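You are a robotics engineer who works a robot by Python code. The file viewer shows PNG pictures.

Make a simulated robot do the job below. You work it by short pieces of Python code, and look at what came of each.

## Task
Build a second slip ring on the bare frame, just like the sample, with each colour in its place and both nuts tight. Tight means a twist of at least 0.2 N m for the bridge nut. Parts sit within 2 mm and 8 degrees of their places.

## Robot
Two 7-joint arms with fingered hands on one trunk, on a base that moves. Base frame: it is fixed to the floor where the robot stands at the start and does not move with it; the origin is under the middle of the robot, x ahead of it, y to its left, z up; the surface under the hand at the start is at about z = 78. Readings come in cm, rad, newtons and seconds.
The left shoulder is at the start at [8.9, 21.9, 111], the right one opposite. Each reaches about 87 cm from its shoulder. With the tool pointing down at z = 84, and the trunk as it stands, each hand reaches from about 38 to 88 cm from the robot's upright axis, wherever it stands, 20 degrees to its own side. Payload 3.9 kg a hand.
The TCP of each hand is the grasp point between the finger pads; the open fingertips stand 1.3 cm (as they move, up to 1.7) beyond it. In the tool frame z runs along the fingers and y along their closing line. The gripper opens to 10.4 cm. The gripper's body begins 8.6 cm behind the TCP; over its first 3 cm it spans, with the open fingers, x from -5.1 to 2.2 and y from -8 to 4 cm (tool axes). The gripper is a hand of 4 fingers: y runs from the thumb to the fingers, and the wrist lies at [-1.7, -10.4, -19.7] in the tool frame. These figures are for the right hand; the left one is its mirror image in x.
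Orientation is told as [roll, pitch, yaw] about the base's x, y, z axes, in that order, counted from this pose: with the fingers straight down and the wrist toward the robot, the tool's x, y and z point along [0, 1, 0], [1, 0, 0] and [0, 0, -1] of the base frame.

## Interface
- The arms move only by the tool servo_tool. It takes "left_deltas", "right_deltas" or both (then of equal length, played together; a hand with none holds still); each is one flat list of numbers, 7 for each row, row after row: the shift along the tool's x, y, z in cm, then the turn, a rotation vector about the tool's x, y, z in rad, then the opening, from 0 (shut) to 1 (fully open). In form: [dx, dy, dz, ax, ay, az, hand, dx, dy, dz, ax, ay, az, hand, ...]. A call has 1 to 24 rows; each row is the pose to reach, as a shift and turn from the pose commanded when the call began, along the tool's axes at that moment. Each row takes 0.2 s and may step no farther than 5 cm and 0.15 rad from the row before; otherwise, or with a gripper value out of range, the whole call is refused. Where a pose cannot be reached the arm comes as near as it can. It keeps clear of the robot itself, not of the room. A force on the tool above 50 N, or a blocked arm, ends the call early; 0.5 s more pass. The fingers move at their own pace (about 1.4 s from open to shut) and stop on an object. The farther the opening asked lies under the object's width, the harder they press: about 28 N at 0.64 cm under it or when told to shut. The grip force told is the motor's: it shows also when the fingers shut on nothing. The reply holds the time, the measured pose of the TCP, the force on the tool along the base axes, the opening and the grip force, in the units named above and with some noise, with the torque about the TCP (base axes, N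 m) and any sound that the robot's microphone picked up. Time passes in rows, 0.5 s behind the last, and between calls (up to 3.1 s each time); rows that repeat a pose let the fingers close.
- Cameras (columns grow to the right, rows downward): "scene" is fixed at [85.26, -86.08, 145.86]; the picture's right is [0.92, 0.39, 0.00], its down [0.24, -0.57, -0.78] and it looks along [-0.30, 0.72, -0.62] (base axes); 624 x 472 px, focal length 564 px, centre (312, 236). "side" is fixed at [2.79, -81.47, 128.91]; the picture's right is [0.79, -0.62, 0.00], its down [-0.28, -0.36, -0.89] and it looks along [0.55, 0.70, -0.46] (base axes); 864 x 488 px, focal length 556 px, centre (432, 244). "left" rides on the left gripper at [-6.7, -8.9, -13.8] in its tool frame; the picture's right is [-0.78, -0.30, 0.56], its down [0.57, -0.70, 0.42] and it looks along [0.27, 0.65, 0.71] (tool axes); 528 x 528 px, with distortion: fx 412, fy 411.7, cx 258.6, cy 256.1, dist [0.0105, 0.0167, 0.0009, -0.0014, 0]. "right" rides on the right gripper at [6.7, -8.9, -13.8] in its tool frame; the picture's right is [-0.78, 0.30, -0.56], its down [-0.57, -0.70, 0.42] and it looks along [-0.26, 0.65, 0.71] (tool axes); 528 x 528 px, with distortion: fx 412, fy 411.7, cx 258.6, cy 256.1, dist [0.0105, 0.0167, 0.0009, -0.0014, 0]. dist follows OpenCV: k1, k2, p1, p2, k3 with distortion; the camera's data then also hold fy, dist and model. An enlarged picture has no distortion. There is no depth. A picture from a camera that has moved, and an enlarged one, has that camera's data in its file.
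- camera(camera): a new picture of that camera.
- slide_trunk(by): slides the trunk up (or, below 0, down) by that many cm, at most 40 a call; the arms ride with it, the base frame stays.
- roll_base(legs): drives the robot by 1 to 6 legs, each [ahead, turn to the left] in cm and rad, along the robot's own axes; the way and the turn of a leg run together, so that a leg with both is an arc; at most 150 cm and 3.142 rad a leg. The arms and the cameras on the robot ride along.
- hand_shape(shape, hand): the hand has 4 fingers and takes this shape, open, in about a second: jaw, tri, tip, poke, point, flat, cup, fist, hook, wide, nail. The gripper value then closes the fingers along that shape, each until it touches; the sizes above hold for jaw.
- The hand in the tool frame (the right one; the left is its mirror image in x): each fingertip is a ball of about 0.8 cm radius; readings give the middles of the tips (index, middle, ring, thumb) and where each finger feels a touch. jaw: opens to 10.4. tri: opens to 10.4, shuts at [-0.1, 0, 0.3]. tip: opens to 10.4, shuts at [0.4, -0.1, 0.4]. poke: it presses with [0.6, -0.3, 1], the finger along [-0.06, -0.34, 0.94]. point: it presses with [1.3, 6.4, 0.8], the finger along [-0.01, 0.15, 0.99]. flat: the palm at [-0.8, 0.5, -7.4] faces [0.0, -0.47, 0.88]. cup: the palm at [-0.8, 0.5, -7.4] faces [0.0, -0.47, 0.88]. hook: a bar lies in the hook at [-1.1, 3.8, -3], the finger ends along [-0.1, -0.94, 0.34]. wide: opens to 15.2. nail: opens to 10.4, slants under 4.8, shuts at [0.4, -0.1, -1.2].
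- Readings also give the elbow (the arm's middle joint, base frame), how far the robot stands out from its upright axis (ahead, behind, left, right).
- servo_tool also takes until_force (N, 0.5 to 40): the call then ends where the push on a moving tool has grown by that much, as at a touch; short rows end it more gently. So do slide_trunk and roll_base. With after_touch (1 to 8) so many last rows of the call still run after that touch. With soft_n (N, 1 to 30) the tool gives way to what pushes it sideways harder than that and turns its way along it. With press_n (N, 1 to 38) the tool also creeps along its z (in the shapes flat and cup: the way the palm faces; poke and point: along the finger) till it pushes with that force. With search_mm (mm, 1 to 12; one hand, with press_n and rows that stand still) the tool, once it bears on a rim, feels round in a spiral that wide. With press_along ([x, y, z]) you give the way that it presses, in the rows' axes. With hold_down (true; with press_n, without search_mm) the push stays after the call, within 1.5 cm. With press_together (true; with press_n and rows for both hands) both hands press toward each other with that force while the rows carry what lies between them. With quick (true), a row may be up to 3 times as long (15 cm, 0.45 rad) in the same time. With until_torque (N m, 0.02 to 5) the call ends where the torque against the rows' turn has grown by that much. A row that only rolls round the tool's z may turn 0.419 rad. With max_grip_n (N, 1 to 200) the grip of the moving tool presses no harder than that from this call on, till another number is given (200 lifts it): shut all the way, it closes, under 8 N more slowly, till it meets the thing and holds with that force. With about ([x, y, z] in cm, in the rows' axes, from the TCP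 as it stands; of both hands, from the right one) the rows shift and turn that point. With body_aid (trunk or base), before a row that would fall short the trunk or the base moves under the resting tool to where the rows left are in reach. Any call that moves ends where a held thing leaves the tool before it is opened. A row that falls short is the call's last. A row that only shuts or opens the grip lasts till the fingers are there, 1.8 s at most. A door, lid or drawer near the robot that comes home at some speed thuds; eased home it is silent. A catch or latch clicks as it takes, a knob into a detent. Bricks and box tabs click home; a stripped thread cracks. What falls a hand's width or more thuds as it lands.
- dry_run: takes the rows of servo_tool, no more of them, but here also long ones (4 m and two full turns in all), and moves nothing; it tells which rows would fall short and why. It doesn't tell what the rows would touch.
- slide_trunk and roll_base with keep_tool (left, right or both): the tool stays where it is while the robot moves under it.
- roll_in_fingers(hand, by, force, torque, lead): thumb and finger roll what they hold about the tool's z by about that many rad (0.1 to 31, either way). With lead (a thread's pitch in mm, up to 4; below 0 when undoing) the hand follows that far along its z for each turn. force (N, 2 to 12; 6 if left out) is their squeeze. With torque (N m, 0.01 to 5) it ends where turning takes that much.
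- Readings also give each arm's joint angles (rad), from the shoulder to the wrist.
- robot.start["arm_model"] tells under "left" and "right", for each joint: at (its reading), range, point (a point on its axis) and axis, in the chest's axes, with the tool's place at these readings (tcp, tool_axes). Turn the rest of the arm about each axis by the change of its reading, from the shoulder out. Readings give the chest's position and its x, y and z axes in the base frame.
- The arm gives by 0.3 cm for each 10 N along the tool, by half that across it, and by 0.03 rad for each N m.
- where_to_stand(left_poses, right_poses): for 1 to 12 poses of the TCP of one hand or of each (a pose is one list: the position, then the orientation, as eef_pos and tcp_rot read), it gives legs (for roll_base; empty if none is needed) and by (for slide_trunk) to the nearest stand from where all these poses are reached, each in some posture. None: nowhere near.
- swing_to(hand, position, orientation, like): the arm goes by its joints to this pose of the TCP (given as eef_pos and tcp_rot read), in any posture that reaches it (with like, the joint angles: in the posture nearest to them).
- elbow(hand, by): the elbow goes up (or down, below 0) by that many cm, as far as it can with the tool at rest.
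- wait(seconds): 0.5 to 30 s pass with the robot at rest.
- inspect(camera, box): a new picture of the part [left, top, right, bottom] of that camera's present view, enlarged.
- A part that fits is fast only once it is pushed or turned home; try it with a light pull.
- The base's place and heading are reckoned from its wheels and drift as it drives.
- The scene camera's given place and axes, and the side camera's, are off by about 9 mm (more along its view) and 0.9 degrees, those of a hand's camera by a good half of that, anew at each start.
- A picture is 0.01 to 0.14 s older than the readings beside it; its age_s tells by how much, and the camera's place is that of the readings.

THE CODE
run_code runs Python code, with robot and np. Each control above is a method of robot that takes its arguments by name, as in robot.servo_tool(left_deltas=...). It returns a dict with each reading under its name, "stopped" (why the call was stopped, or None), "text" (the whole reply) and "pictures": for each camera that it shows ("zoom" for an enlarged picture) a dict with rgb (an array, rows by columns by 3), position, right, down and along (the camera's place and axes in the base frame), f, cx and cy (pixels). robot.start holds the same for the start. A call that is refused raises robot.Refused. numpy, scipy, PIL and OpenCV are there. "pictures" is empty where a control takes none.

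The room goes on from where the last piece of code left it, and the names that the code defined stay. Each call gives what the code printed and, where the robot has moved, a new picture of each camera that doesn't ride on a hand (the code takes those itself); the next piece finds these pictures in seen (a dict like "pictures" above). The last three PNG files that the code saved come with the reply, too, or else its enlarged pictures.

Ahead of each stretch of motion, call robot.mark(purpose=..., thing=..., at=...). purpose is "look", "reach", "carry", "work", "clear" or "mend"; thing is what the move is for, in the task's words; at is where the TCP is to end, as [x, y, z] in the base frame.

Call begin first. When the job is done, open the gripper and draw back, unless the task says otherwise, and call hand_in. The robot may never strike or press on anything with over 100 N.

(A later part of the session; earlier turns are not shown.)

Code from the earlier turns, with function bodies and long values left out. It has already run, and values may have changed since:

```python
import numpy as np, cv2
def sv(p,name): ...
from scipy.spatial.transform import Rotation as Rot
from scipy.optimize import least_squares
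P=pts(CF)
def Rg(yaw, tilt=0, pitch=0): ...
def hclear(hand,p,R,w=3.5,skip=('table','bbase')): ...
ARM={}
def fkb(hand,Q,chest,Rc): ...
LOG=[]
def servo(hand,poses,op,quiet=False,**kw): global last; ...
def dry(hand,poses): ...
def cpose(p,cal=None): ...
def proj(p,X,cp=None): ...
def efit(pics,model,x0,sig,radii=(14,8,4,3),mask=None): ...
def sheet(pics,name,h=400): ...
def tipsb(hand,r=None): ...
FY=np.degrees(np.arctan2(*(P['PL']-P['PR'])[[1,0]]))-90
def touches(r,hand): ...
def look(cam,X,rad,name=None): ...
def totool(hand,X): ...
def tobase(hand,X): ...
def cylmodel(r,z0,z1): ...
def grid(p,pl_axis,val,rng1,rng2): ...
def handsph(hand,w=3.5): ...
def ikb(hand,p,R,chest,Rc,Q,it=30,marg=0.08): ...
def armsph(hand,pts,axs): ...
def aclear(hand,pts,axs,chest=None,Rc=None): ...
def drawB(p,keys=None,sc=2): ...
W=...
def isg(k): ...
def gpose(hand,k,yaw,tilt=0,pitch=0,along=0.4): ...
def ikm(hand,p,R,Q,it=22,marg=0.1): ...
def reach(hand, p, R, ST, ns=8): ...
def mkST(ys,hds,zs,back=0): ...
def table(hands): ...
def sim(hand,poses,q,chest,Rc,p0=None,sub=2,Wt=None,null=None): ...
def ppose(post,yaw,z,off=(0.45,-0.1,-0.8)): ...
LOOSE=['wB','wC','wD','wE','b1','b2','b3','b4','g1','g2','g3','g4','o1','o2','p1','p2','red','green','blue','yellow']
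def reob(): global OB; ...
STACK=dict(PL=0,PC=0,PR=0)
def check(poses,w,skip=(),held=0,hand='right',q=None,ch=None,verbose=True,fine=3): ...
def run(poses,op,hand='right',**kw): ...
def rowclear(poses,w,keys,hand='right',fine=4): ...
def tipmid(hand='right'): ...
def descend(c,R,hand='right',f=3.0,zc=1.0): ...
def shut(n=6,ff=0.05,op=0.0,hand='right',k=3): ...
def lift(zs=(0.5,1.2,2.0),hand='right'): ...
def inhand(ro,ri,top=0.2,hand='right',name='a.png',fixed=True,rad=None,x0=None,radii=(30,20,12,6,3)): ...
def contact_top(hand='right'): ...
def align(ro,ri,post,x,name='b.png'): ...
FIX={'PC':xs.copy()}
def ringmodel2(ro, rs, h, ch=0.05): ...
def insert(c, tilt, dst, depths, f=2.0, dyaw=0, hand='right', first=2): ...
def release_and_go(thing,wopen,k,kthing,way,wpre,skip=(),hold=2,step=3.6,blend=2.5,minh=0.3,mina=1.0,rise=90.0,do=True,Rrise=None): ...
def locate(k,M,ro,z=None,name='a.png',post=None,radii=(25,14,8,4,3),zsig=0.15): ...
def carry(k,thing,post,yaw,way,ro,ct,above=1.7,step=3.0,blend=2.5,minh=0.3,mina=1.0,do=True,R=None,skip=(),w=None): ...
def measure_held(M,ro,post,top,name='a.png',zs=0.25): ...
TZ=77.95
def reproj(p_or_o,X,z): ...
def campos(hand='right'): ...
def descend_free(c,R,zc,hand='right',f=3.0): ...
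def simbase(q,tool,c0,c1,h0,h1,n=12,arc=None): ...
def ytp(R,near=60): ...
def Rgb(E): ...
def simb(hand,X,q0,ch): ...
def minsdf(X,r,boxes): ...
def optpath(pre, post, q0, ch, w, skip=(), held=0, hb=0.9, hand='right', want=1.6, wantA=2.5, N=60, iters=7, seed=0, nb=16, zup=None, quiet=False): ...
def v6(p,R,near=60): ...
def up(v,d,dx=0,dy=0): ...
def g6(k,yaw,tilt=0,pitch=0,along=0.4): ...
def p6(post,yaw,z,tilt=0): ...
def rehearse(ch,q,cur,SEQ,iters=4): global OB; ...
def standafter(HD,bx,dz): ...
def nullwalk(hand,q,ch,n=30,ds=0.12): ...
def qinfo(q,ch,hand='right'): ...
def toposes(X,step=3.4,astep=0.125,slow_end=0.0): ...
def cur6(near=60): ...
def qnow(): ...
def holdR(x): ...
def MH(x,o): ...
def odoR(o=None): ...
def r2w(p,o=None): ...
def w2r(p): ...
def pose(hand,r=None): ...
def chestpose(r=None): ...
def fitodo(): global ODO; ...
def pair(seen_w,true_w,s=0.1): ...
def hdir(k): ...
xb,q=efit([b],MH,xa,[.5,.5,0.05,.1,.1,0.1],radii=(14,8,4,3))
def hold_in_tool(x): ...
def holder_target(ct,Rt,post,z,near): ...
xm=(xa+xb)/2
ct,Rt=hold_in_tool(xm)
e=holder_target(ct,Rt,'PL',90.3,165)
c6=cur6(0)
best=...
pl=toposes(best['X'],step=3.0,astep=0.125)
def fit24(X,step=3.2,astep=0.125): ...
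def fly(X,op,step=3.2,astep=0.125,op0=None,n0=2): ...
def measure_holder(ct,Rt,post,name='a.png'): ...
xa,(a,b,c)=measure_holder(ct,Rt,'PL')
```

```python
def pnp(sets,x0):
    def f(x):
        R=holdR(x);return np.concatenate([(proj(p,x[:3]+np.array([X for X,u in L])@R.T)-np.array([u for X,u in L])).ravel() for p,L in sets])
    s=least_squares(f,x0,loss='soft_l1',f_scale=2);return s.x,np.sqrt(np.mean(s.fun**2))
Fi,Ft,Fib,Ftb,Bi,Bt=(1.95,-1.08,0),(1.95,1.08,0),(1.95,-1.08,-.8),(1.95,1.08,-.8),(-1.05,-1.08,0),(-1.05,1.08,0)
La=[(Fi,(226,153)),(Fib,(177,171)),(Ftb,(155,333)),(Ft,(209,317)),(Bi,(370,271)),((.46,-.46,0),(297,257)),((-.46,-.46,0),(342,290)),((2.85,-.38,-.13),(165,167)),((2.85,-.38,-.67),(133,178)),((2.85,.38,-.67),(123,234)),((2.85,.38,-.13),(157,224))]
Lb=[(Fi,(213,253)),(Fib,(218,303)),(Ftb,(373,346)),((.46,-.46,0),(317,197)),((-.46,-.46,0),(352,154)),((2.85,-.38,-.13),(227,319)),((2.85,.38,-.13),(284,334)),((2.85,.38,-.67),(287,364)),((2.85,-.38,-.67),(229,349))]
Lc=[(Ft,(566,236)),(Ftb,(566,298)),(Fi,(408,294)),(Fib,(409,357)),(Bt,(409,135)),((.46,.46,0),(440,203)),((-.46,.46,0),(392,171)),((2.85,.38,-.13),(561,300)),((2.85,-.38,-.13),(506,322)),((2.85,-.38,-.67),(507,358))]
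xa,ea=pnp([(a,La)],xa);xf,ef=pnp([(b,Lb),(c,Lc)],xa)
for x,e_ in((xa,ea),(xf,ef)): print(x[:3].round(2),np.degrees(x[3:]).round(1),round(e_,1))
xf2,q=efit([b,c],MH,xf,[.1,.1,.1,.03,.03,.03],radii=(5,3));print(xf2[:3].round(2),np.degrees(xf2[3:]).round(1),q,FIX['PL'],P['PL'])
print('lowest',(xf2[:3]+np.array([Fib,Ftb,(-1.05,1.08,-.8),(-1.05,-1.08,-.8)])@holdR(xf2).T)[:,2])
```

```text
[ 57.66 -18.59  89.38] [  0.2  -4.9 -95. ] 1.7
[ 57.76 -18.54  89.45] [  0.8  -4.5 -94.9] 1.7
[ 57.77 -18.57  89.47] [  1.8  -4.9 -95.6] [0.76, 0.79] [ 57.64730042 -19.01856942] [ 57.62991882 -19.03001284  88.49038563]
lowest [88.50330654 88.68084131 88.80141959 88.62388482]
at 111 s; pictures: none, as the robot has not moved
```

```python
xh=(xf+xf2)/2;pair(xa[:3],xh[:3],0.1);ctw=xh[:3].copy();xa_r=w2r(xa[:3]);fitodo()
xa_w=np.r_[r2w(xa_r),xh[3:]];ct,Rt=hold_in_tool(xa_w);BIAS=xh[:3]-xa_w[:3];print('fixed minus hand',BIAS.round(2))
def move_holder(x,post,dz,n=3,rise=0,f=None,dz2=()):
    h,Rh=pose('right');Rw=Rot.from_euler('z',FY+(-90 if post=='PL' else 90),degrees=True).as_matrix();rv=Rot.from_matrix(Rw@holdR(x).T).as_rotvec();c=x[:3];out=[]
    for i in range(n):
        s=(i+1)/n;Rq=Rot.from_rotvec(rv*s).as_matrix();cc=c+np.r_[(FIX[post]-c[:2])*s,dz*s+rise*np.sin(np.pi*s)]
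        out.append((cc+Rq@(h-c),Rq@Rh))
    out+=[(out[-1][0]-[0,0,z],out[-1][1]) for z in dz2]
    r=servo('right',out,0.0,**({'until_force':f} if f else {}));print(touches(r,'right'),'down',round(h[2]-pose('right')[0][2],2));return r
r=move_holder(xh,'PL',0.2,n=4,rise=0.12)
def measure_holder(ct,Rt,post,name='a.png',r0=14):
    h,Rh=pose('right');c0=h+Rh@ct;Rw=Rh@Rt;n=Rw[:,2];x0=np.r_[c0,-n[1],n[0],np.arctan2(Rw[1,0],Rw[0,0])];cc=c0+Rw[:,0]*0.6-[0,0,0.6]
    a=look('right',cc,3.0);b=look('scene',cc,2.8);c=look('side',cc,2.6)
    xa,q=efit([a],MH,x0,[.3,.3,0.1,.15,.15,0.15],radii=(r0,8,4,3));print('hand ',xa[:3].round(2),np.degrees(xa[3:]).round(1),q,'offset',(xa[:2]-P[post][:2]).round(2),'moved in hand',(totool('right',xa[:3])-ct).round(2))
    xf,q=efit([b,c],MH,xa,[.3,.3,0.3,.03,.03,0.03],radii=(16,10,6,4,3));print('fixed',xf[:3].round(2),np.degrees(xf[3:]).round(1),q,'offset',(xf[:2]-FIX[post]).round(2))
    for p in(a,b,c):
        u=proj(p,[np.r_[(P[post][:2] if p is a else FIX[post]),z] for z in np.linspace(86.5,P[post][2],8)]);p['ov']=(np.r_[p['ov'][0],u],np.r_[p['ov'][1],np.zeros(8,bool)])
    sheet([a,b,c],name,360);return xa,xf,(a,b,c)
xa,xf,(a,b,c)=measure_holder(ct,Rt,'PL')
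```

```text
ODO [0.2998 0.2211 0.     0.0102] res [[-0.16, -0.06], [0.07, 0.03], [-0.05, -0.03]]
fixed minus hand [0.05 0.03 0.08]
t 111.9 stop None pos [57.17, -20.2, 89.33] rot [-16.8  -8.6 177.1] F [0.2, 0.3, 0.7] T [0.02, 0.01, 0.02] open 1.47 grip 3.1 tips [0.74, 1.37, -1.03] [-0.06, -1.78, -1.26] elb [39.59, -36.91, 120.26] q [-0.714, 1.29, 0.367, 1.847, 2.023, -1.803, -2.566] chest [11.26, 3.76, 124.92]
['right_touch: [[0.61, 0.9, -0.37], -, -, [0.44, -1.37, -0.41]]'] down -0.21
hand  [ 57.72 -18.95  89.59] [ -1.3   0.9 -83.7] [0.83] offset [0.09 0.08] moved in hand [ 0.04 -0.07 -0.05]
fixed [ 57.67 -18.96  89.67] [ -0.3  -0.2 -83.9] [0.87, 0.74] offset [0.02 0.06]
at 112 s; pictures: scene, side, a.png
```

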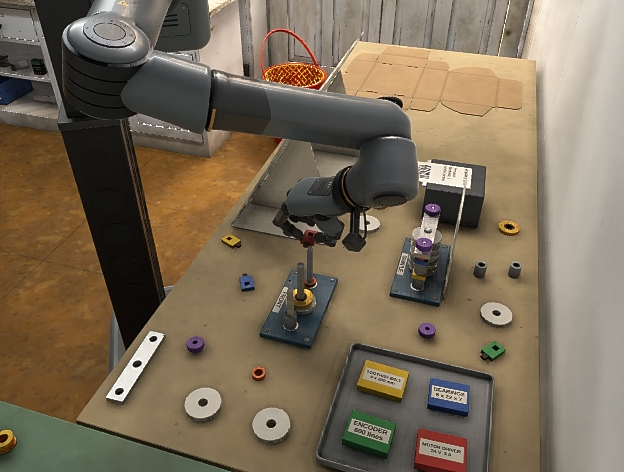

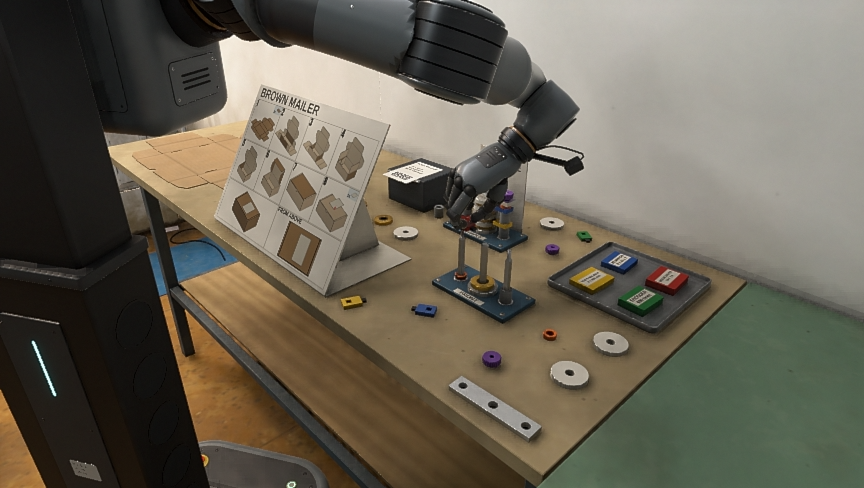

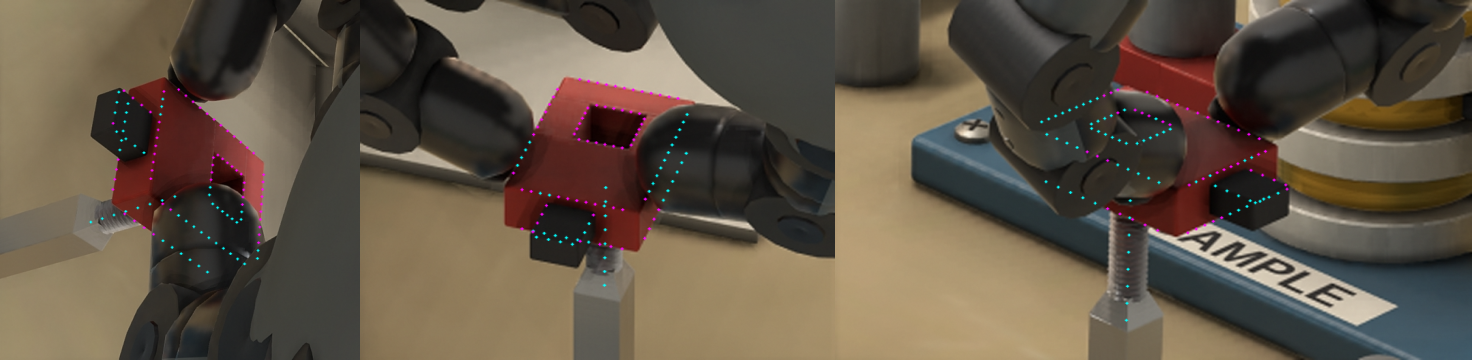

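```python
r=move_holder(xf,'PL',-0.4,n=2,f=2.0,dz2=(0.4,0.8,1.2,1.6,1.9,2.2,2.5,2.9,3.2))
xa,xf,(a,b,c)=measure_holder(ct,Rt,'PL')
```

```text
t 114.5 stop None pos [57.08, -20.27, 85.83] rot [-17.3  -8.8 177.2] F [0.0, -0.7, 0.0] T [0.01, 0.02, 0.0] open 1.47 grip 3.2 tips [0.74, 1.37, -1.03] [-0.06, -1.78, -1.26] elb [40.33, -36.42, 117.97] q [-0.623, 1.255, 0.234, 1.784, 1.96, -1.773, -2.613] chest [11.24, 3.73, 124.92]
['right_touch: [[0.76, 0.91, -0.35], -, -, [0.41, -1.35, -0.4]]'] down 3.5
hand  [ 57.6  -19.04  86.11] [  1.3  -0.4 -84.6] [0.7] offset [-0.03 -0.01] moved in hand [ 0.06 -0.04 -0.07]
fixed [ 57.63 -19.03  86.2 ] [  1.4   0.3 -84.1] [0.75, 0.68] offset [-0.02 -0.01]
at 114 s; pictures: scene, side, a.png
```

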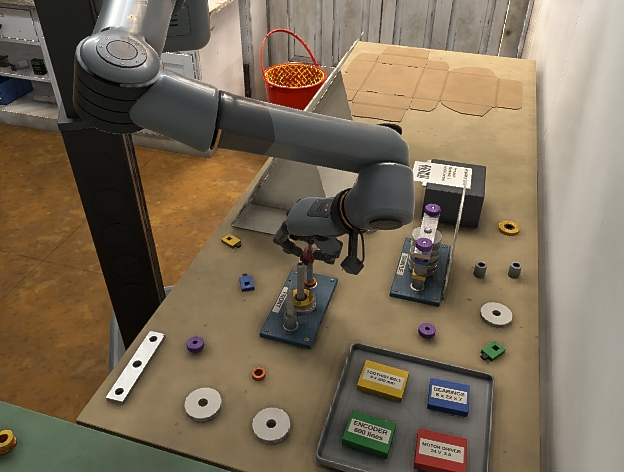

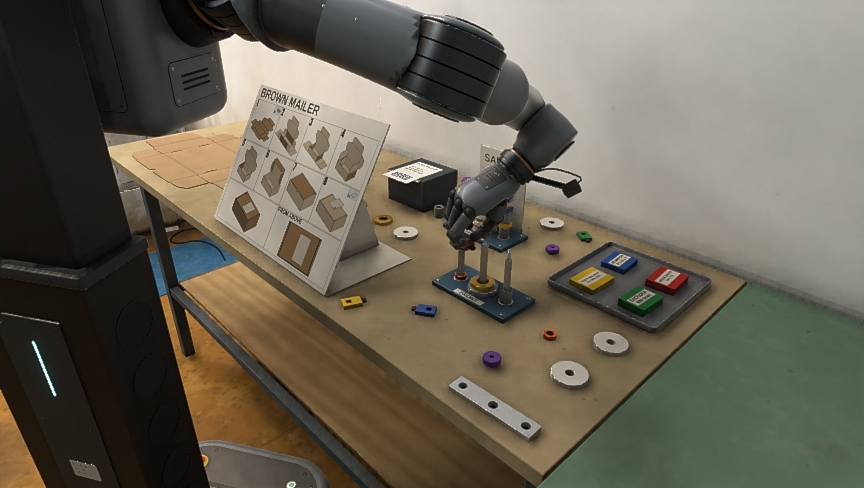

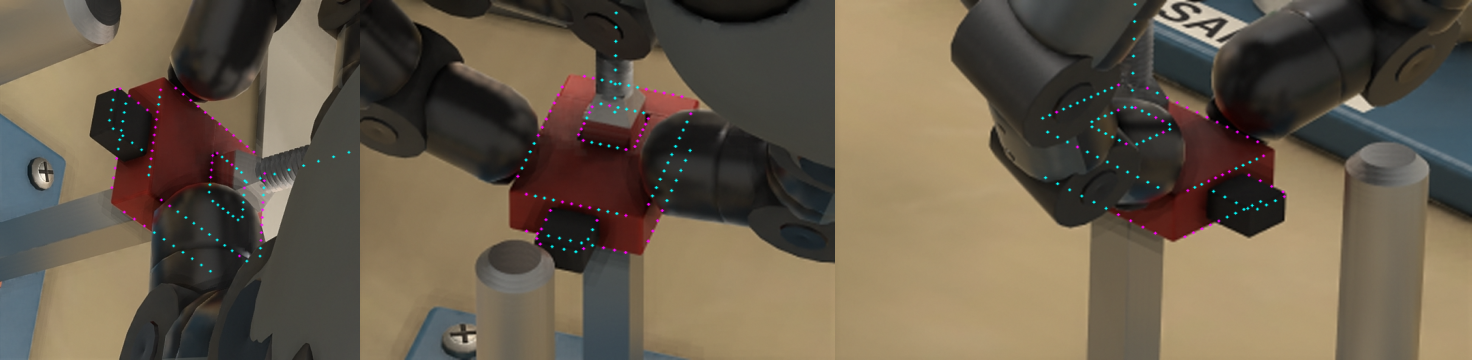

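```python
STACK['PL']=1.6;TF=reob()
def go_next(k,g,w,rise,hover=2.2,app=4.5,skip=(),tries=2,zup=None,want=1.6,wantA=2.8,q=None,ch=None,pre=None,appv=(0,0)):
    c6=cur6(g[3]);pre=[c6,up(c6,rise)] if pre is None else pre;best=None
    for sd in range(tries):
        r1=optpath(pre,[up(g,app,*appv),up(g,hover)],qnow() if q is None else q,ch or chestpose(),w,skip=(k,)+tuple(skip),iters=6,N=50,seed=sd,zup=zup,want=want,wantA=wantA)
        if best is None or r1['cost']<best['cost']: best=r1
    Qe,_=sim('right',[(g[:3],Rg(*g[3:]))],best['Q'][-1],*(ch or chestpose()));print('at grasp',qinfo(Qe[-1],ch or chestpose()),'hand',hclear('right',g[:3],Rg(*g[3:]),w,('table','bbase',k)),'rows',[len(p) for p in fit24(best['X'])])
    return best
def scan(k,yaws,tilt=0,pitch=0,along=0.4): print(k,' '.join('%d:%.1f%s'%(y,*[(c,n[:4]) for c,n in [hclear('right',*gpose('right',k,y,tilt,pitch,along),W[k],('table',k))]][0]) for y in yaws))
scan('wD',range(60,141,10))
g=g6('wD',100,0,-0.7);B=go_next('wD',g,5.6,4.3)
```

```text
wD 60:0.9b2 70:0.6b2 80:0.4b2 90:0.4b2 100:0.4b2 110:0.7b2 120:1.4b2 130:2.0bbas 140:1.5bbas
hand start 0.3 mid 3.1 end 2.4 | arm 3.5@24/25 | lim 0.19 j6 | err 0.0 | zmax 91 | q [-0.32  1.23 -0.25  2.06  1.54 -0.76 -0.91]
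hand start 0.3 mid 3.2 end 2.4 | arm 3.5@24/25 | lim 0.19 j6 | err 0.0 | zmax 91 | q [-0.32  1.23 -0.25  2.06  1.53 -0.77 -0.91]
at grasp q [-0.29  1.18 -0.3   2.    1.51 -0.75 -0.94] elbow [ 44. -32. 113.] arm 3.8 lim 0.51 hand (np.float64(0.46394953014328455), 'b2') rows [16]
at 114 s; pictures: none, as the robot has not moved
```

```python
def release_fly(thing,B,wrel,kthing,g,wpre,hold=2,minh=0.25,mina=1.5,n0=3):
    assert B['hc'][B['nA']:].min()>minh and B['ac'].min()>mina and B['err']<0.5
    h,Rh=pose('right');robot.mark(purpose='clear',thing=thing,at=[float(v) for v in w2r(B['X'][B['nA']-1][:3])])
    servo('right',[(h,Rh)]*hold,wrel/10.4,quiet=True)
    robot.mark(purpose='reach',thing=kthing,at=[float(v) for v in w2r(g[:3])])
    r=fly(B['X'],wpre/10.4,op0=wrel/10.4,n0=n0);print(qinfo(qnow(),chestpose()),r['right_fingertips']);return r
g=g6('wD',118,0,-0.7);B=go_next('wD',g,5.6,4.3)
r=release_fly('red brush holder',B,3.4,'white disc',g,5.65)
MW=ringmodel2(2.5,[0.68],0.8,0.06);x=locate('wD',MW,2.5,z=78.77,post='PL',zsig=0.08)
```

```text
hand start 0.3 mid 2.7 end 2.8 | arm 5.3@22/23 | lim 0.19 j6 | err 0.0 | zmax 91 | q [-0.19  1.18 -0.28  1.96  1.67 -1.01 -1.23]
hand start 0.3 mid 2.6 end 2.8 | arm 5.3@22/23 | lim 0.19 j6 | err 0.0 | zmax 91 | q [-0.19  1.18 -0.28  1.96  1.67 -1.01 -1.23]
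at grasp q [-0.16  1.14 -0.32  1.91  1.64 -1.   -1.27] elbow [ 46. -30. 112.] arm 5.2 lim 0.61 hand (np.float64(1.2553111417849498), 'b2') rows [13]
t 119.2 stop None pos [60.78, 1.83, 79.69] rot [  0.2  -0.4 117.3] F [-0.1, 0.8, -0.3] T [-0.03, 0.03, -0.01] open 5.6 grip 0.1 tips [0.93, 3.54, -0.61] [0.02, -3.65, -0.77] elb [45.67, -31.1, 112.5] q [-0.18, 1.176, -0.283, 1.96, 1.655, -1.016, -1.222] chest [11.2, 3.71, 124.75]
[] gap 5.65 miss [-0.01  0.23 -0.36 -0.13  0.23  0.3 ]
q [-0.18  1.18 -0.28  1.96  1.66 -1.02 -1.22] elbow [ 46. -31. 113.] arm 5.2 lim 0.55 [[0.93, 3.54, -0.61], [-1.12, -0.35, -4.51], [-3.03, -0.7, -5.49], [0.02, -3.65, -0.77]]
wD [ 6.0789e+01  1.8980e+00  7.8753e+01  0.0000e+00  0.0000e+00  0.0000e+00
 -3.8000e-02] [0.84] was [60.78  1.98 78.78]
at 119 s; pictures: scene, side, a.png
```

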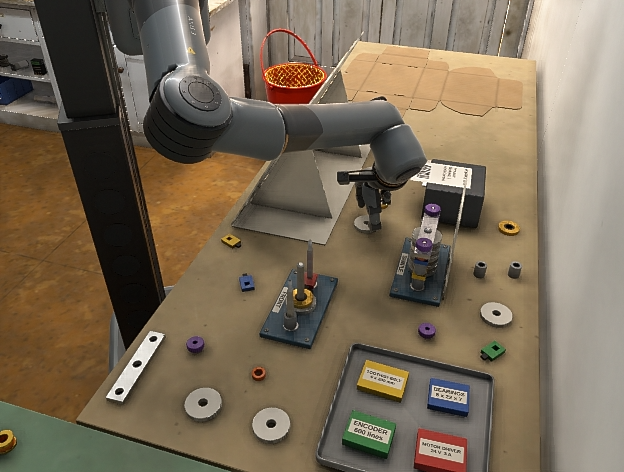

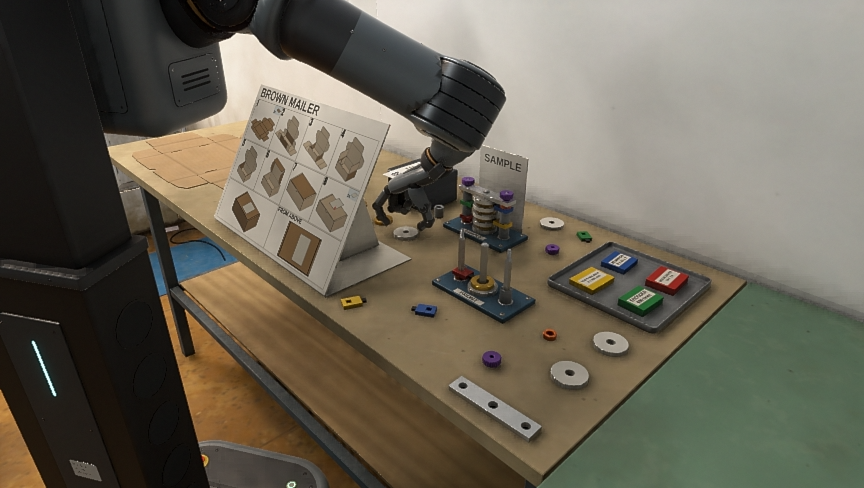

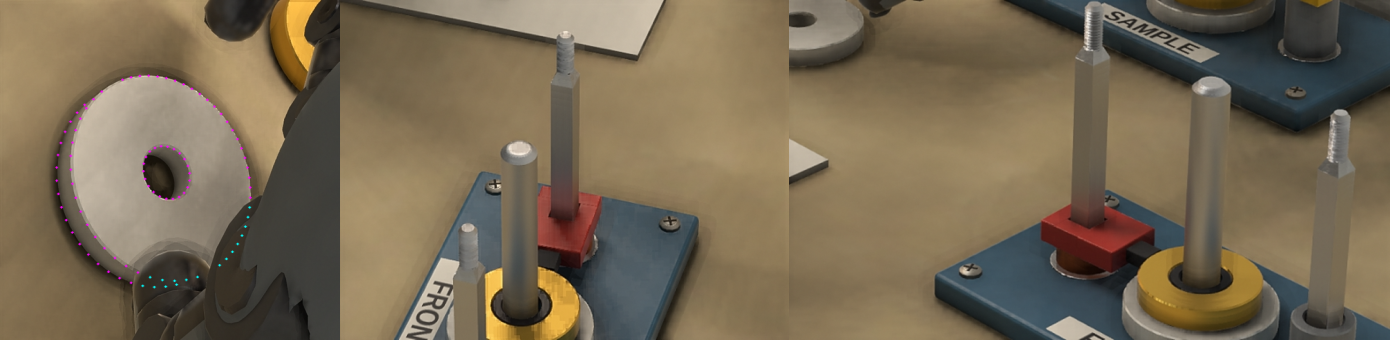

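```python
PLATE=79.1
def verify_holder(post,level,name='b.png'):
    d=np.radians(FY+(-90 if post=='PL' else 90));x0=np.r_[FIX[post],PLATE+level,0,0,d];cc=x0[:3]+0.6*np.array([np.cos(d),np.sin(d),0])
    ps=[look('scene',cc,2.8),look('side',cc,2.5)]
    x,q=efit(ps,MH,x0,[.3,.3,0.3,.1,.1,0.15],radii=(14,8,5,3));print('seat',(x[:3]-x0[:3]).round(2),np.degrees(x[3:]-x0[3:]).round(1),q);sheet(ps,name,330);return x
verify_holder('PL',1.6)
def white_grasp(c,yaw):
    r=descend(c,Rg(yaw,0,-0.6),f=3.5)
    hts=tipsb('right')[[0,3],2]-TZ
    assert r['stopped'] and hts.max()<1.4,hts
    shut(6,ff=0.3,op=5.05/10.4,k=4);assert 4.3<tipmid()[1]<5.0
white_grasp(x[:3],118)
```

```text
seat [ 0.02  0.03 -0.08] [ 1.5 -0.7  3.5] [0.73, 0.92]
t 121.0 stop stopped in row 6 (right hand): the force on the tool changed by as much as was asked; the commanded pose now lies on the row's line, as far along as the tool got pos [60.91, 1.26, 78.23] rot [ 1.000e-01 -2.000e-01  1.173e+02] F [0.2, -0.3, 0.8] T [-0.02, -0.03, 0.04] open 5.6 grip 0.1 tips [0.93, 3.54, -0.61] [0.14, -3.68, -0.81] elb [45.45, -30.85, 112.0] q [-0.173, 1.152, -0.304, 1.918, 1.646, -1.011, -1.258] chest [11.18, 3.71, 124.75]
['right_touch: [-, -, -, [0.62, -3.39, 0.22]]'] ball heights [0.91 1.08] off [ 0.01 -0.22]
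t 122.3 stop None pos [60.92, 1.27, 78.01] rot [ 1.000e-01 -7.000e-01  1.173e+02] F [0.8, -1.0, 1.7] T [-0.07, 0.01, -0.01] open 5.28 grip 5.7 tips [0.96, 3.07, -0.91] [0.03, -3.22, -0.92] elb [45.08, -31.38, 112.03] q [-0.176, 1.147, -0.302, 1.909, 1.653, -1.011, -1.274] chest [11.2, 3.71, 124.75]
['right_touch: [[0.89, 2.42, -0.75], -, -, [0.2, -2.57, -0.51]]'] gap 4.76
at 122 s; pictures: scene, side, b.png
```

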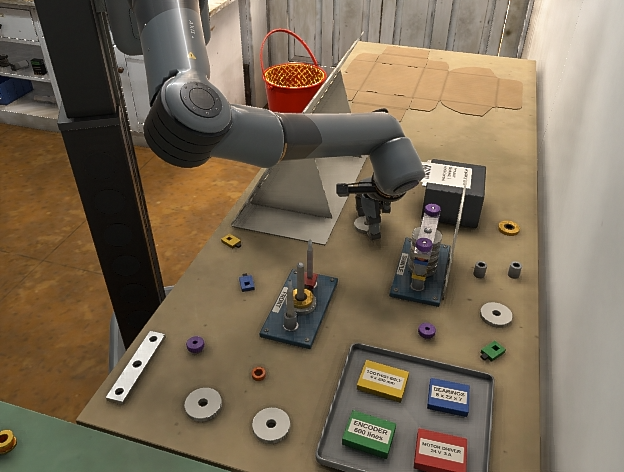

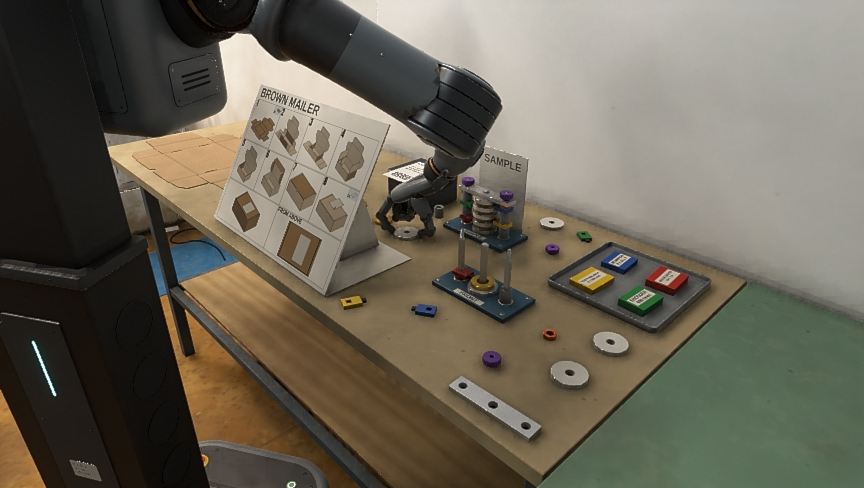

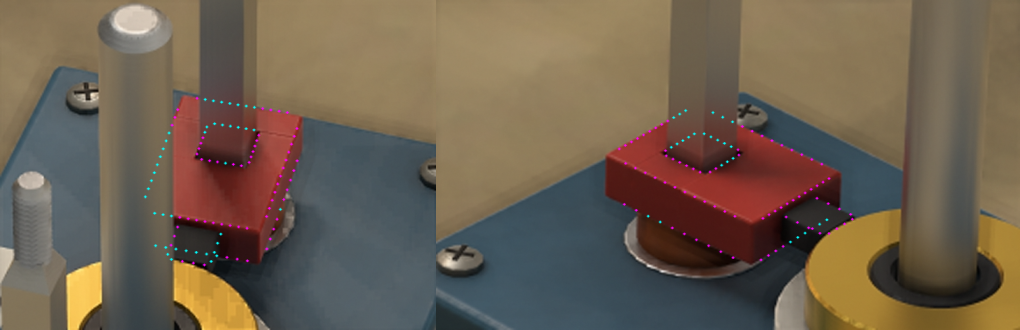

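```python
def plan_carry(k,post,yaw,ct,above,ro,w,hb=0.9,lift=2.0,liftv=(0,0),zup=None,tries=2,R=None,e=None,want=1.6,wantA=2.8):
    if k in LOOSE: LOOSE.remove(k)
    reob();c6=cur6(yaw if e is None else 60)
    if e is None:
        Rp=Rg(yaw,0,c6[5]) if R is None else R;e=v6(np.r_[P[post][:2],P[post][2]+above]-Rp@ct,Rp,yaw)
    best=None
    for sd in range(tries):
        r2=optpath([c6,up(c6,lift,*liftv)],[up(e,1.2),e],qnow(),chestpose(),w,held=ro,hb=hb,iters=6,N=50,seed=sd,zup=zup,want=want,wantA=wantA)
        if best is None or r2['cost']<best['cost']: best=r2
    Qe,_=sim('right',[(e[:3]-[0,0,5],Rg(*e[3:]))],best['Q'][-1],*chestpose());print('down',qinfo(Qe[-1],chestpose()),'rows',[len(p) for p in fit24(best['X'],2.8)])
    best['e']=e;return best
def do_carry(thing,B,step=2.8,minh=0.3,mina=1.5):
    assert B['hc'][B['nA']:].min()>minh and B['ac'].min()>mina and B['err']<0.5
    robot.mark(purpose='carry',thing=thing,at=[float(v) for v in w2r(B['e'][:3]-[0,0,4])]);return fly(B['X'],0.0,step)
B=plan_carry('wD','PC',52,np.r_[tipmid()[0][:2]+[0,0.03],-0.8],2.1,2.5,4.7)
r=do_carry('white disc',B)
x1,x2=measure_held(MW,2.5,'PC',-0.15,zs=0.15)
```

```text
hand start 1.8 mid 2.9 end 1.8 | arm 5.4@0/24 | lim -0.04 j1 | err 0.0 | zmax 99 | q [-1.18  0.64  0.72  2.25  1.55 -0.89 -0.78]
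hand start 1.8 mid 3.9 end 1.8 | arm 5.4@0/24 | lim 0.03 j1 | err 0.0 | zmax 103 | q [-1.1   0.56  0.73  2.25  1.5  -0.99 -0.78]
down q [-1.04  0.55  0.61  2.16  1.44 -0.92 -0.85] elbow [ 19. -35. 113.] arm 12.0 lim 0.11 rows [24]
t 127.6 stop None pos [57.88, -25.14, 88.91] rot [ 0.2 -0.8 51.6] F [-0.1, -0.1, -0.7] T [0.03, 0.02, 0.03] open 5.23 grip 6.0 tips [0.96, 3.07, -0.91] [0.04, -3.15, -1.0] elb [17.62, -30.81, 108.26] q [-0.904, 0.353, 0.808, 2.257, 1.363, -1.251, -0.827] chest [11.16, 3.68, 124.85]
['right_touch: [[0.76, 2.4, -0.8], -, -, [0.12, -2.57, -0.89]]'] gap 4.69 miss [-0.11 -0.17  0.04  0.21  0.23 -0.11]
hand  [ 5.8247e+01 -2.4125e+01  8.9639e+01  2.5000e-02 -4.0000e-03  0.0000e+00
 -1.1000e-02] [0.87] tool [ 0.37  0.12 -0.73] offset [ 0.09 -0.12]
fixed [ 5.8027e+01 -2.4260e+01  8.9780e+01  2.3000e-02 -0.0000e+00  2.0000e-03
  1.0000e-02] [0.75, 0.81] offset [-0.15 -0.27]
at 128 s; pictures: scene, side, a.png
```

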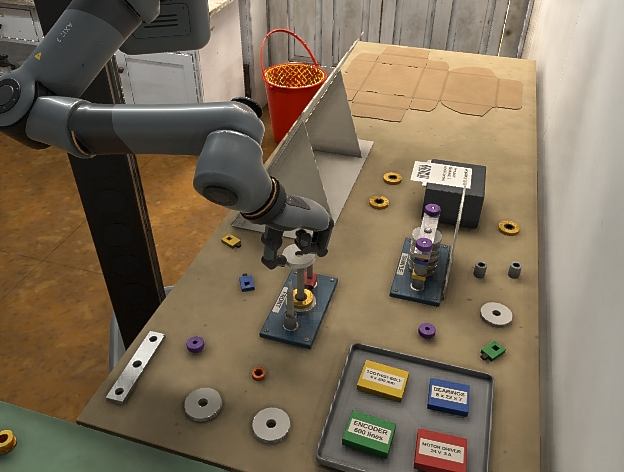

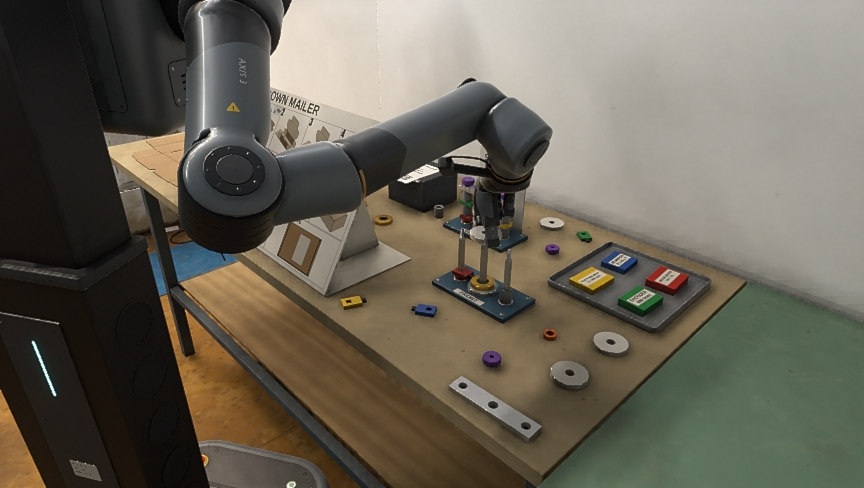

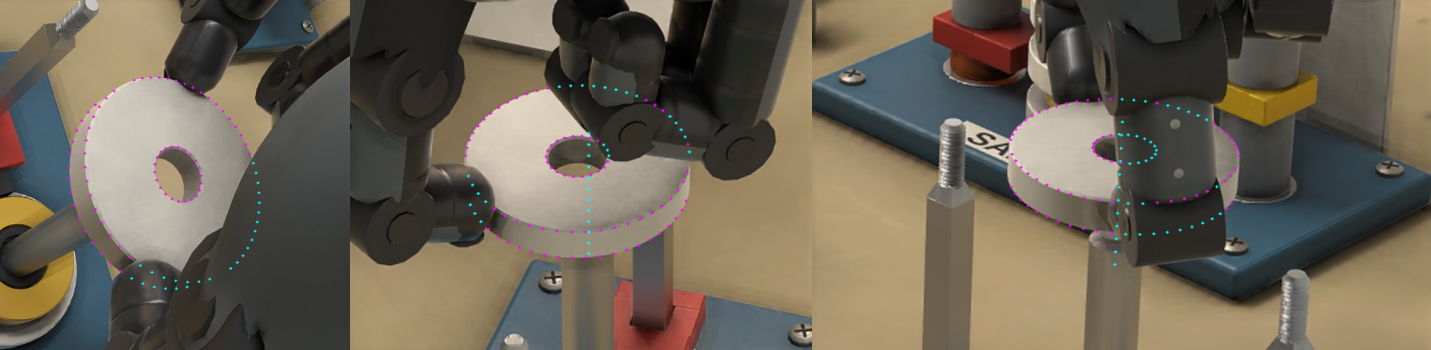

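```python
def simb(hand,X,q0,ch):
    N,M,_=X.shape;m=ARM[hand];Q=np.tile(q0,(N,1)) if np.ndim(q0)==1 else q0.copy();RR=Rgb(X[...,3:]);out=[];PT=[];AX=[];ER=[];mg=np.array([.26,.26,.26,.12,.26,.2,.26])
    for j in range(M):
        for it in range(3):
            x,T,pts,axs=fkb(hand,Q,*ch);E=RR[:,j]@T.transpose(0,2,1)
            e=np.c_[(X[:,j,:3]-x)/25,0.5*(E[:,2,1]-E[:,1,2]),0.5*(E[:,0,2]-E[:,2,0]),0.5*(E[:,1,0]-E[:,0,1])]
            if it==2: break
            J=np.concatenate([np.cross(axs,x[:,None]-pts)/25,axs],2).transpose(0,2,1);A=np.linalg.inv(J@J.transpose(0,2,1)+2e-4*np.eye(6));Jp=J.transpose(0,2,1)@A
            dq=np.einsum('nij,nj->ni',Jp,e);Qn=Q+dq;g=np.maximum(m['lo']+mg-Qn,0)-np.maximum(Qn-m['hi']+mg,0)
            dq=dq+np.clip(1.5*(g-np.einsum('nij,nj->ni',Jp@J,g)),-.08,.08);Q=Q+np.clip(dq,-.35,.35)
        out.append(Q);PT.append(pts);AX.append(axs);ER.append(np.linalg.norm(e,axis=1)*25)
    return np.stack(out,1),np.stack(PT,1),np.stack(AX,1),np.stack(ER,1),RR
print(simb('right',B['X'][None],np.array([-0.176,1.147,-0.302,1.909,1.653,-1.011,-1.274]),chestpose())[0][0,-1].round(2),qnow())
def seat(x2,post,to,f=2.0,tilt=None):
    d=x2[2]-to;zs=[0.3,0.6]+list(np.arange(1.0,d-0.2,0.48))+[d]
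    return insert(x2[:3],x2[3:5] if tilt is None else tilt,FIX[post],zs,f=f)
r=seat(x2,'PC',85.6)
STACK['PC']=2.4;TF=reob();scan('b2',range(90,151,10));scan('b1',range(60,131,10))
c0=tobase('right',tipmid()[0]);sheet([look('right',c0+[0,0,0.5],3.5),look('scene',c0,4)],'a.png',280)
```

```text
[-0.89  0.34  0.81  2.26  1.34 -1.26 -0.82] [-0.904  0.353  0.808  2.257  1.363 -1.251 -0.827]
t 129.2 stop stopped in row 6 (right hand): the force on the tool changed by as much as was asked; the commanded pose now lies on the row's line, as far along as the tool got pos [58.11, -24.87, 87.33] rot [-0.9  0.4 51.7] F [0.3, -0.5, -0.1] T [0.0, -0.01, 0.0] open 5.14 grip 5.7 tips [1.03, 3.02, -0.98] [0.04, -3.15, -1.0] elb [17.62, -30.44, 107.67] q [-0.892, 0.351, 0.754, 2.243, 1.295, -1.22, -0.827] chest [11.16, 3.69, 124.84]
['right_touch: [[0.76, 2.37, -0.89], -, -, [0.15, -2.47, -1.03]]'] went down 1.58
b2 90:0.0labe 100:0.6labe 110:1.2labe 120:1.4labe 130:1.4labe 140:1.5labe 150:0.9labe
b1 60:0.8labe 70:1.0labe 80:1.2labe 90:1.2labe 100:1.4labe 110:1.4labe 120:0.9labe 130:0.3labe
at 129 s; pictures: scene, side, a.png
```

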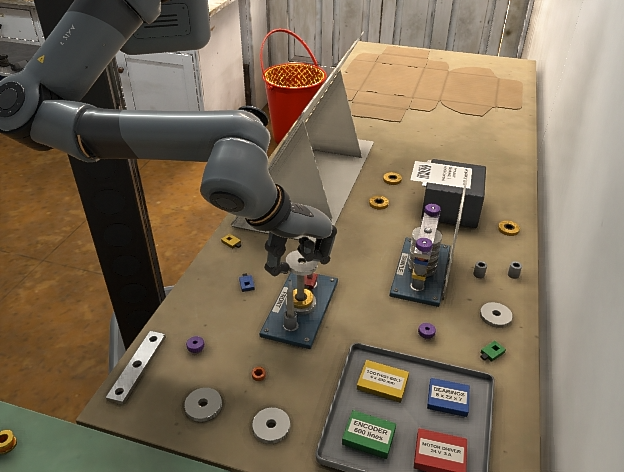

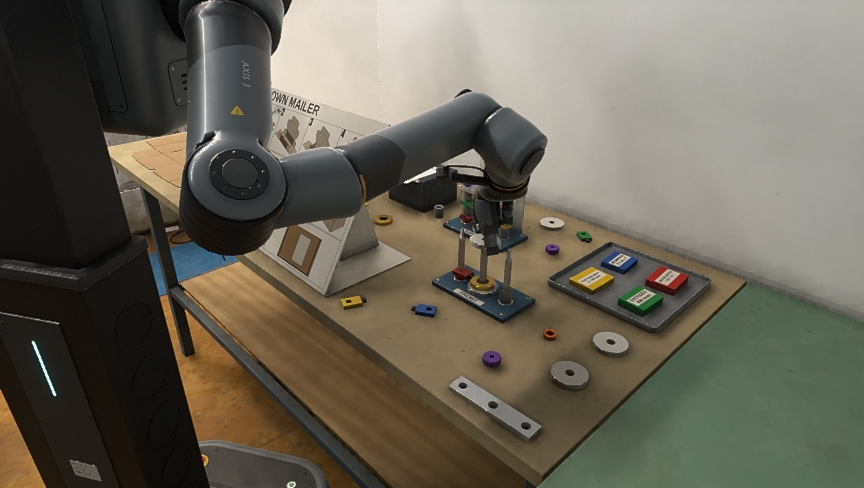

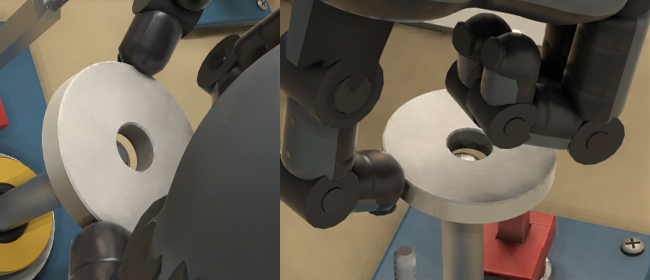

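```python
x1,x2=measure_held(MW,2.5,'PC',-0.05,zs=0.1)
fx=[look('scene',P['PC']-[0,0,2],3),look('side',P['PC']-[0,0,2],3)]
xs,q=efit(fx,cylmodel(0.6,83.3,85.3),FIX['PC'],[5,5],radii=(10,6,3));print('shaft',xs.round(3),q,FIX['PC'])
print(LOG[-1].split('right_eef_pos')[1][:400])
```

```text
hand  [ 5.8547e+01 -2.3869e+01  8.8211e+01 -9.0000e-03  8.3000e-02  0.0000e+00
 -1.3000e-02] [0.87] tool [ 0.29  0.14 -0.89] offset [0.39 0.14]
fixed [ 5.8375e+01 -2.3958e+01  8.8295e+01 -9.0000e-03  8.1000e-02  1.0000e-03
  5.0000e-03] [0.74, 0.74] offset [0.2  0.03]
shaft [ 58.175 -23.992] [1.0, 1.0] [ 58.1778661  -23.99302235]
: [58.11, -24.87, 87.33]
right_tcp_rot: [-0.015, 0.007, 0.902]
right_contact_force: [0.3, -0.5, -0.1]
right_wrist_torque: [0.0, -0.01, 0.0]
right_opening: 5.14
right_gripper_force: 5.7
right_shape: nail
right_fingertips: [[1.03, 3.02, -0.98], [-1.18, -0.3, -5.61], [-3.04, -0.44, -6.36], [0.04, -3.15, -1.0]]
right_touch: [[0.76, 2.37, -0.89], -, -, [0.15, -2.47, -1.03]]
right_joint angles: [-0.892,
at 129 s; pictures: a.png
```

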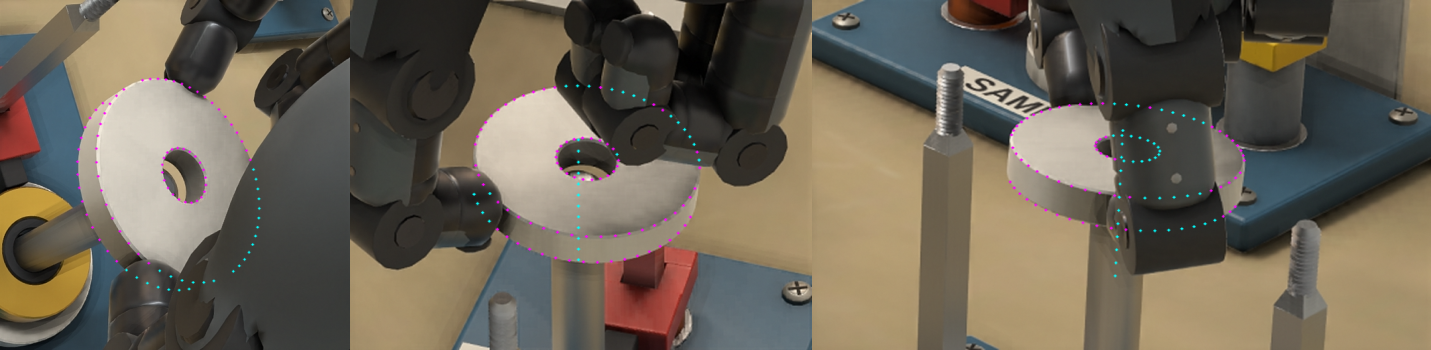

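```python
def bottom(x,h): return x[:3]-Rot.from_rotvec([x[3],x[4],0]).apply([0,0,h])
def seat(x2,post,to,f=3.0,hh=0.8,first=(0.3,0.6)):
    d=x2[2]-to;zs=list(first)+list(np.arange(first[-1]+0.4,d-0.2,0.48))+[d]
    return insert(bottom(x2,hh),x2[3:5],FIX[post],zs,f=f)
r=seat(x2,'PC',85.6,first=(0.0,0.1))
c0=tobase('right',tipmid()[0]);sheet([look('right',c0+[0,0,0.5],3.5),look('scene',c0,4)],'a.png',280)
g=g6('b2',120,0,-0.3);B=go_next('b2',g,4.8,4.5)
```

```text
t 131.2 stop None pos [58.06, -24.59, 84.61] rot [-4.4 -3.  51.8] F [-0.5, -0.1, -0.2] T [-0.01, 0.01, 0.02] open 5.12 grip 5.9 tips [1.03, 3.02, -0.98] [0.02, -3.23, -1.12] elb [16.24, -28.76, 106.94] q [-0.892, 0.272, 0.71, 2.213, 1.271, -1.124, -0.955] chest [11.16, 3.68, 124.85]
['right_touch: [[0.77, 2.4, -0.9], -, -, [0.11, -2.57, -1.07]]'] went down 2.72
hand start 0.1 mid 2.3 end 1.1 | arm 1.6@27/28 | lim 0.17 j4 | err 0.0 | zmax 103 | q [-0.01  0.89 -0.31  1.91  1.39 -1.21 -1.1 ]
hand start 0.1 mid 2.4 end 1.1 | arm 1.6@27/28 | lim 0.19 j4 | err 0.0 | zmax 103 | q [-0.01  0.89 -0.31  1.91  1.4  -1.2  -1.09]
at grasp q [-0.    0.86 -0.35  1.85  1.38 -1.18 -1.13] elbow [ 46. -24. 105.] arm 1.9 lim 0.66 hand (np.float64(1.3474292711927693), 'label') rows [22]
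at 131 s; pictures: scene, side, a.png
```

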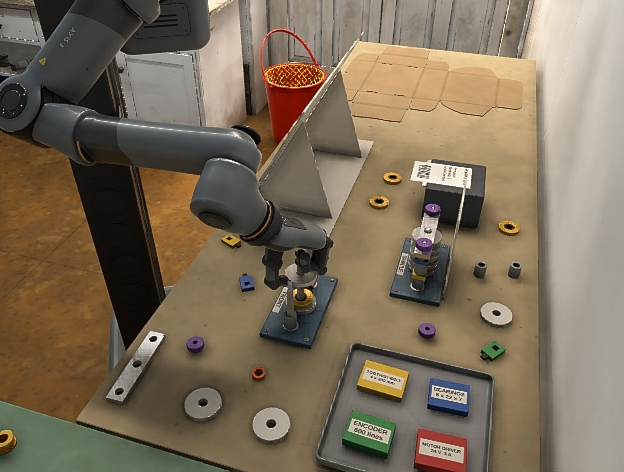

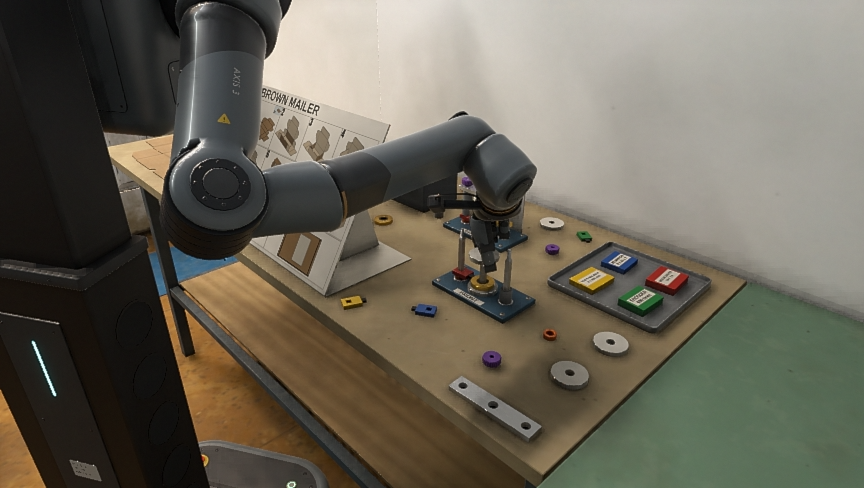

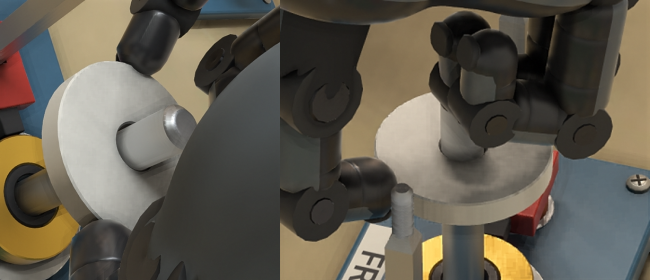

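```python
def elbow_options(k,g,w,rise,idx=(0,3,6,9),**kw):
    NW=nullwalk('right',qnow(),chestpose());out={}
    for i in idx:
        if i in NW: print(i,qinfo(NW[i],chestpose()));out[i]=go_next(k,g,w,rise,q=NW[i],tries=1,**kw);print('   cost',round(out[i]['cost']))
    return NW,out
NW,O=elbow_options('b2',g,4.8,4.5,zup=91)
```

```text
0 q [-0.89  0.27  0.71  2.21  1.27 -1.12 -0.96] elbow [ 17. -29. 107.] arm 12.7 lim 0.26
hand start 0.1 mid 2.3 end 1.1 | arm 1.5@27/28 | lim 0.17 j4 | err 0.0 | zmax 102 | q [-0.02  0.87 -0.3   1.91  1.38 -1.22 -1.1 ]
at grasp q [-0.01  0.84 -0.33  1.85  1.37 -1.19 -1.14] elbow [ 46. -24. 105.] arm 1.8 lim 0.66 hand (np.float64(1.3474292711927693), 'label') rows [22]
   cost 142
3 q [-1.05  0.46  0.63  2.21  1.38 -0.91 -0.9 ] elbow [ 17. -33. 112.] arm 12.7 lim 0.11
hand start 0.1 mid 2.4 end 1.1 | arm 1.5@27/28 | lim 0.17 j4 | err 0.0 | zmax 102 | q [-0.01  0.88 -0.3   1.91  1.39 -1.21 -1.1 ]
at grasp q [-0.01  0.85 -0.34  1.85  1.37 -1.19 -1.14] elbow [ 46. -24. 105.] arm 1.8 lim 0.66 hand (np.float64(1.3474292711927693), 'label') rows [22]
   cost 140
at 131 s; pictures: none, as the robot has not moved
```

```python
def go_next_trunk(k,g,w,dz,rise=0.8,**kw):
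    c,Rc=chestpose();c6=up(cur6(g[3]),dz);return go_next(k,g,w,0,ch=(c+[0,0,dz],Rc),pre=[c6,up(c6,rise)],**kw)
for dz in (5,9):
    for y in (120,135):
        g=g6('b2',y,0,-0.3);B=go_next_trunk('b2',g,4.8,dz,tries=1,zup=91);print('  ',dz,y,round(B['cost']))
```

```text
hand start 2.2 mid 2.6 end 1.1 | arm -0.0@26/27 | lim 0.20 j4 | err 0.0 | zmax 103 | q [-0.02  0.74 -0.31  1.77  1.3  -1.22 -1.21]
at grasp q [-0.    0.72 -0.34  1.7   1.29 -1.19 -1.25] elbow [ 44. -22. 107.] arm 0.2 lim 0.81 hand (np.float64(1.3474292711927693), 'label') rows [21]
   5 120 143
hand start 2.2 mid 2.6 end 1.4 | arm 1.3@27/28 | lim 0.25 j4 | err 0.0 | zmax 102 | q [ 0.09  0.75 -0.37  1.68  1.38 -1.36 -1.42]
at grasp q [ 0.1   0.72 -0.39  1.62  1.36 -1.33 -1.47] elbow [ 46. -20. 108.] arm 0.7 lim 0.68 hand (np.float64(1.4483713644688225), 'label') rows [20]
   5 135 85
hand start 6.0 mid 2.5 end 1.1 | arm -0.8@26/27 | lim 0.26 j1 | err 0.0 | zmax 103 | q [-0.    0.65 -0.31  1.64  1.25 -1.21 -1.3 ]
at grasp q [ 0.02  0.62 -0.33  1.56  1.24 -1.18 -1.35] elbow [ 43. -20. 110.] arm -0.9 lim 0.83 hand (np.float64(1.3474292711927693), 'label') rows [20]
   9 120 180
hand start 6.0 mid 2.5 end 1.4 | arm 0.5@28/29 | lim 0.26 j4 | err 0.0 | zmax 104 | q [ 0.1   0.67 -0.38  1.55  1.32 -1.33 -1.51]
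at grasp q [ 0.12  0.64 -0.4   1.47  1.32 -1.3  -1.56] elbow [ 46. -18. 110.] arm -0.5 lim 0.70 hand (np.float64(1.4483713644688225), 'label') rows [20]
   9 135 100
at 131 s; pictures: none, as the robot has not moved
```

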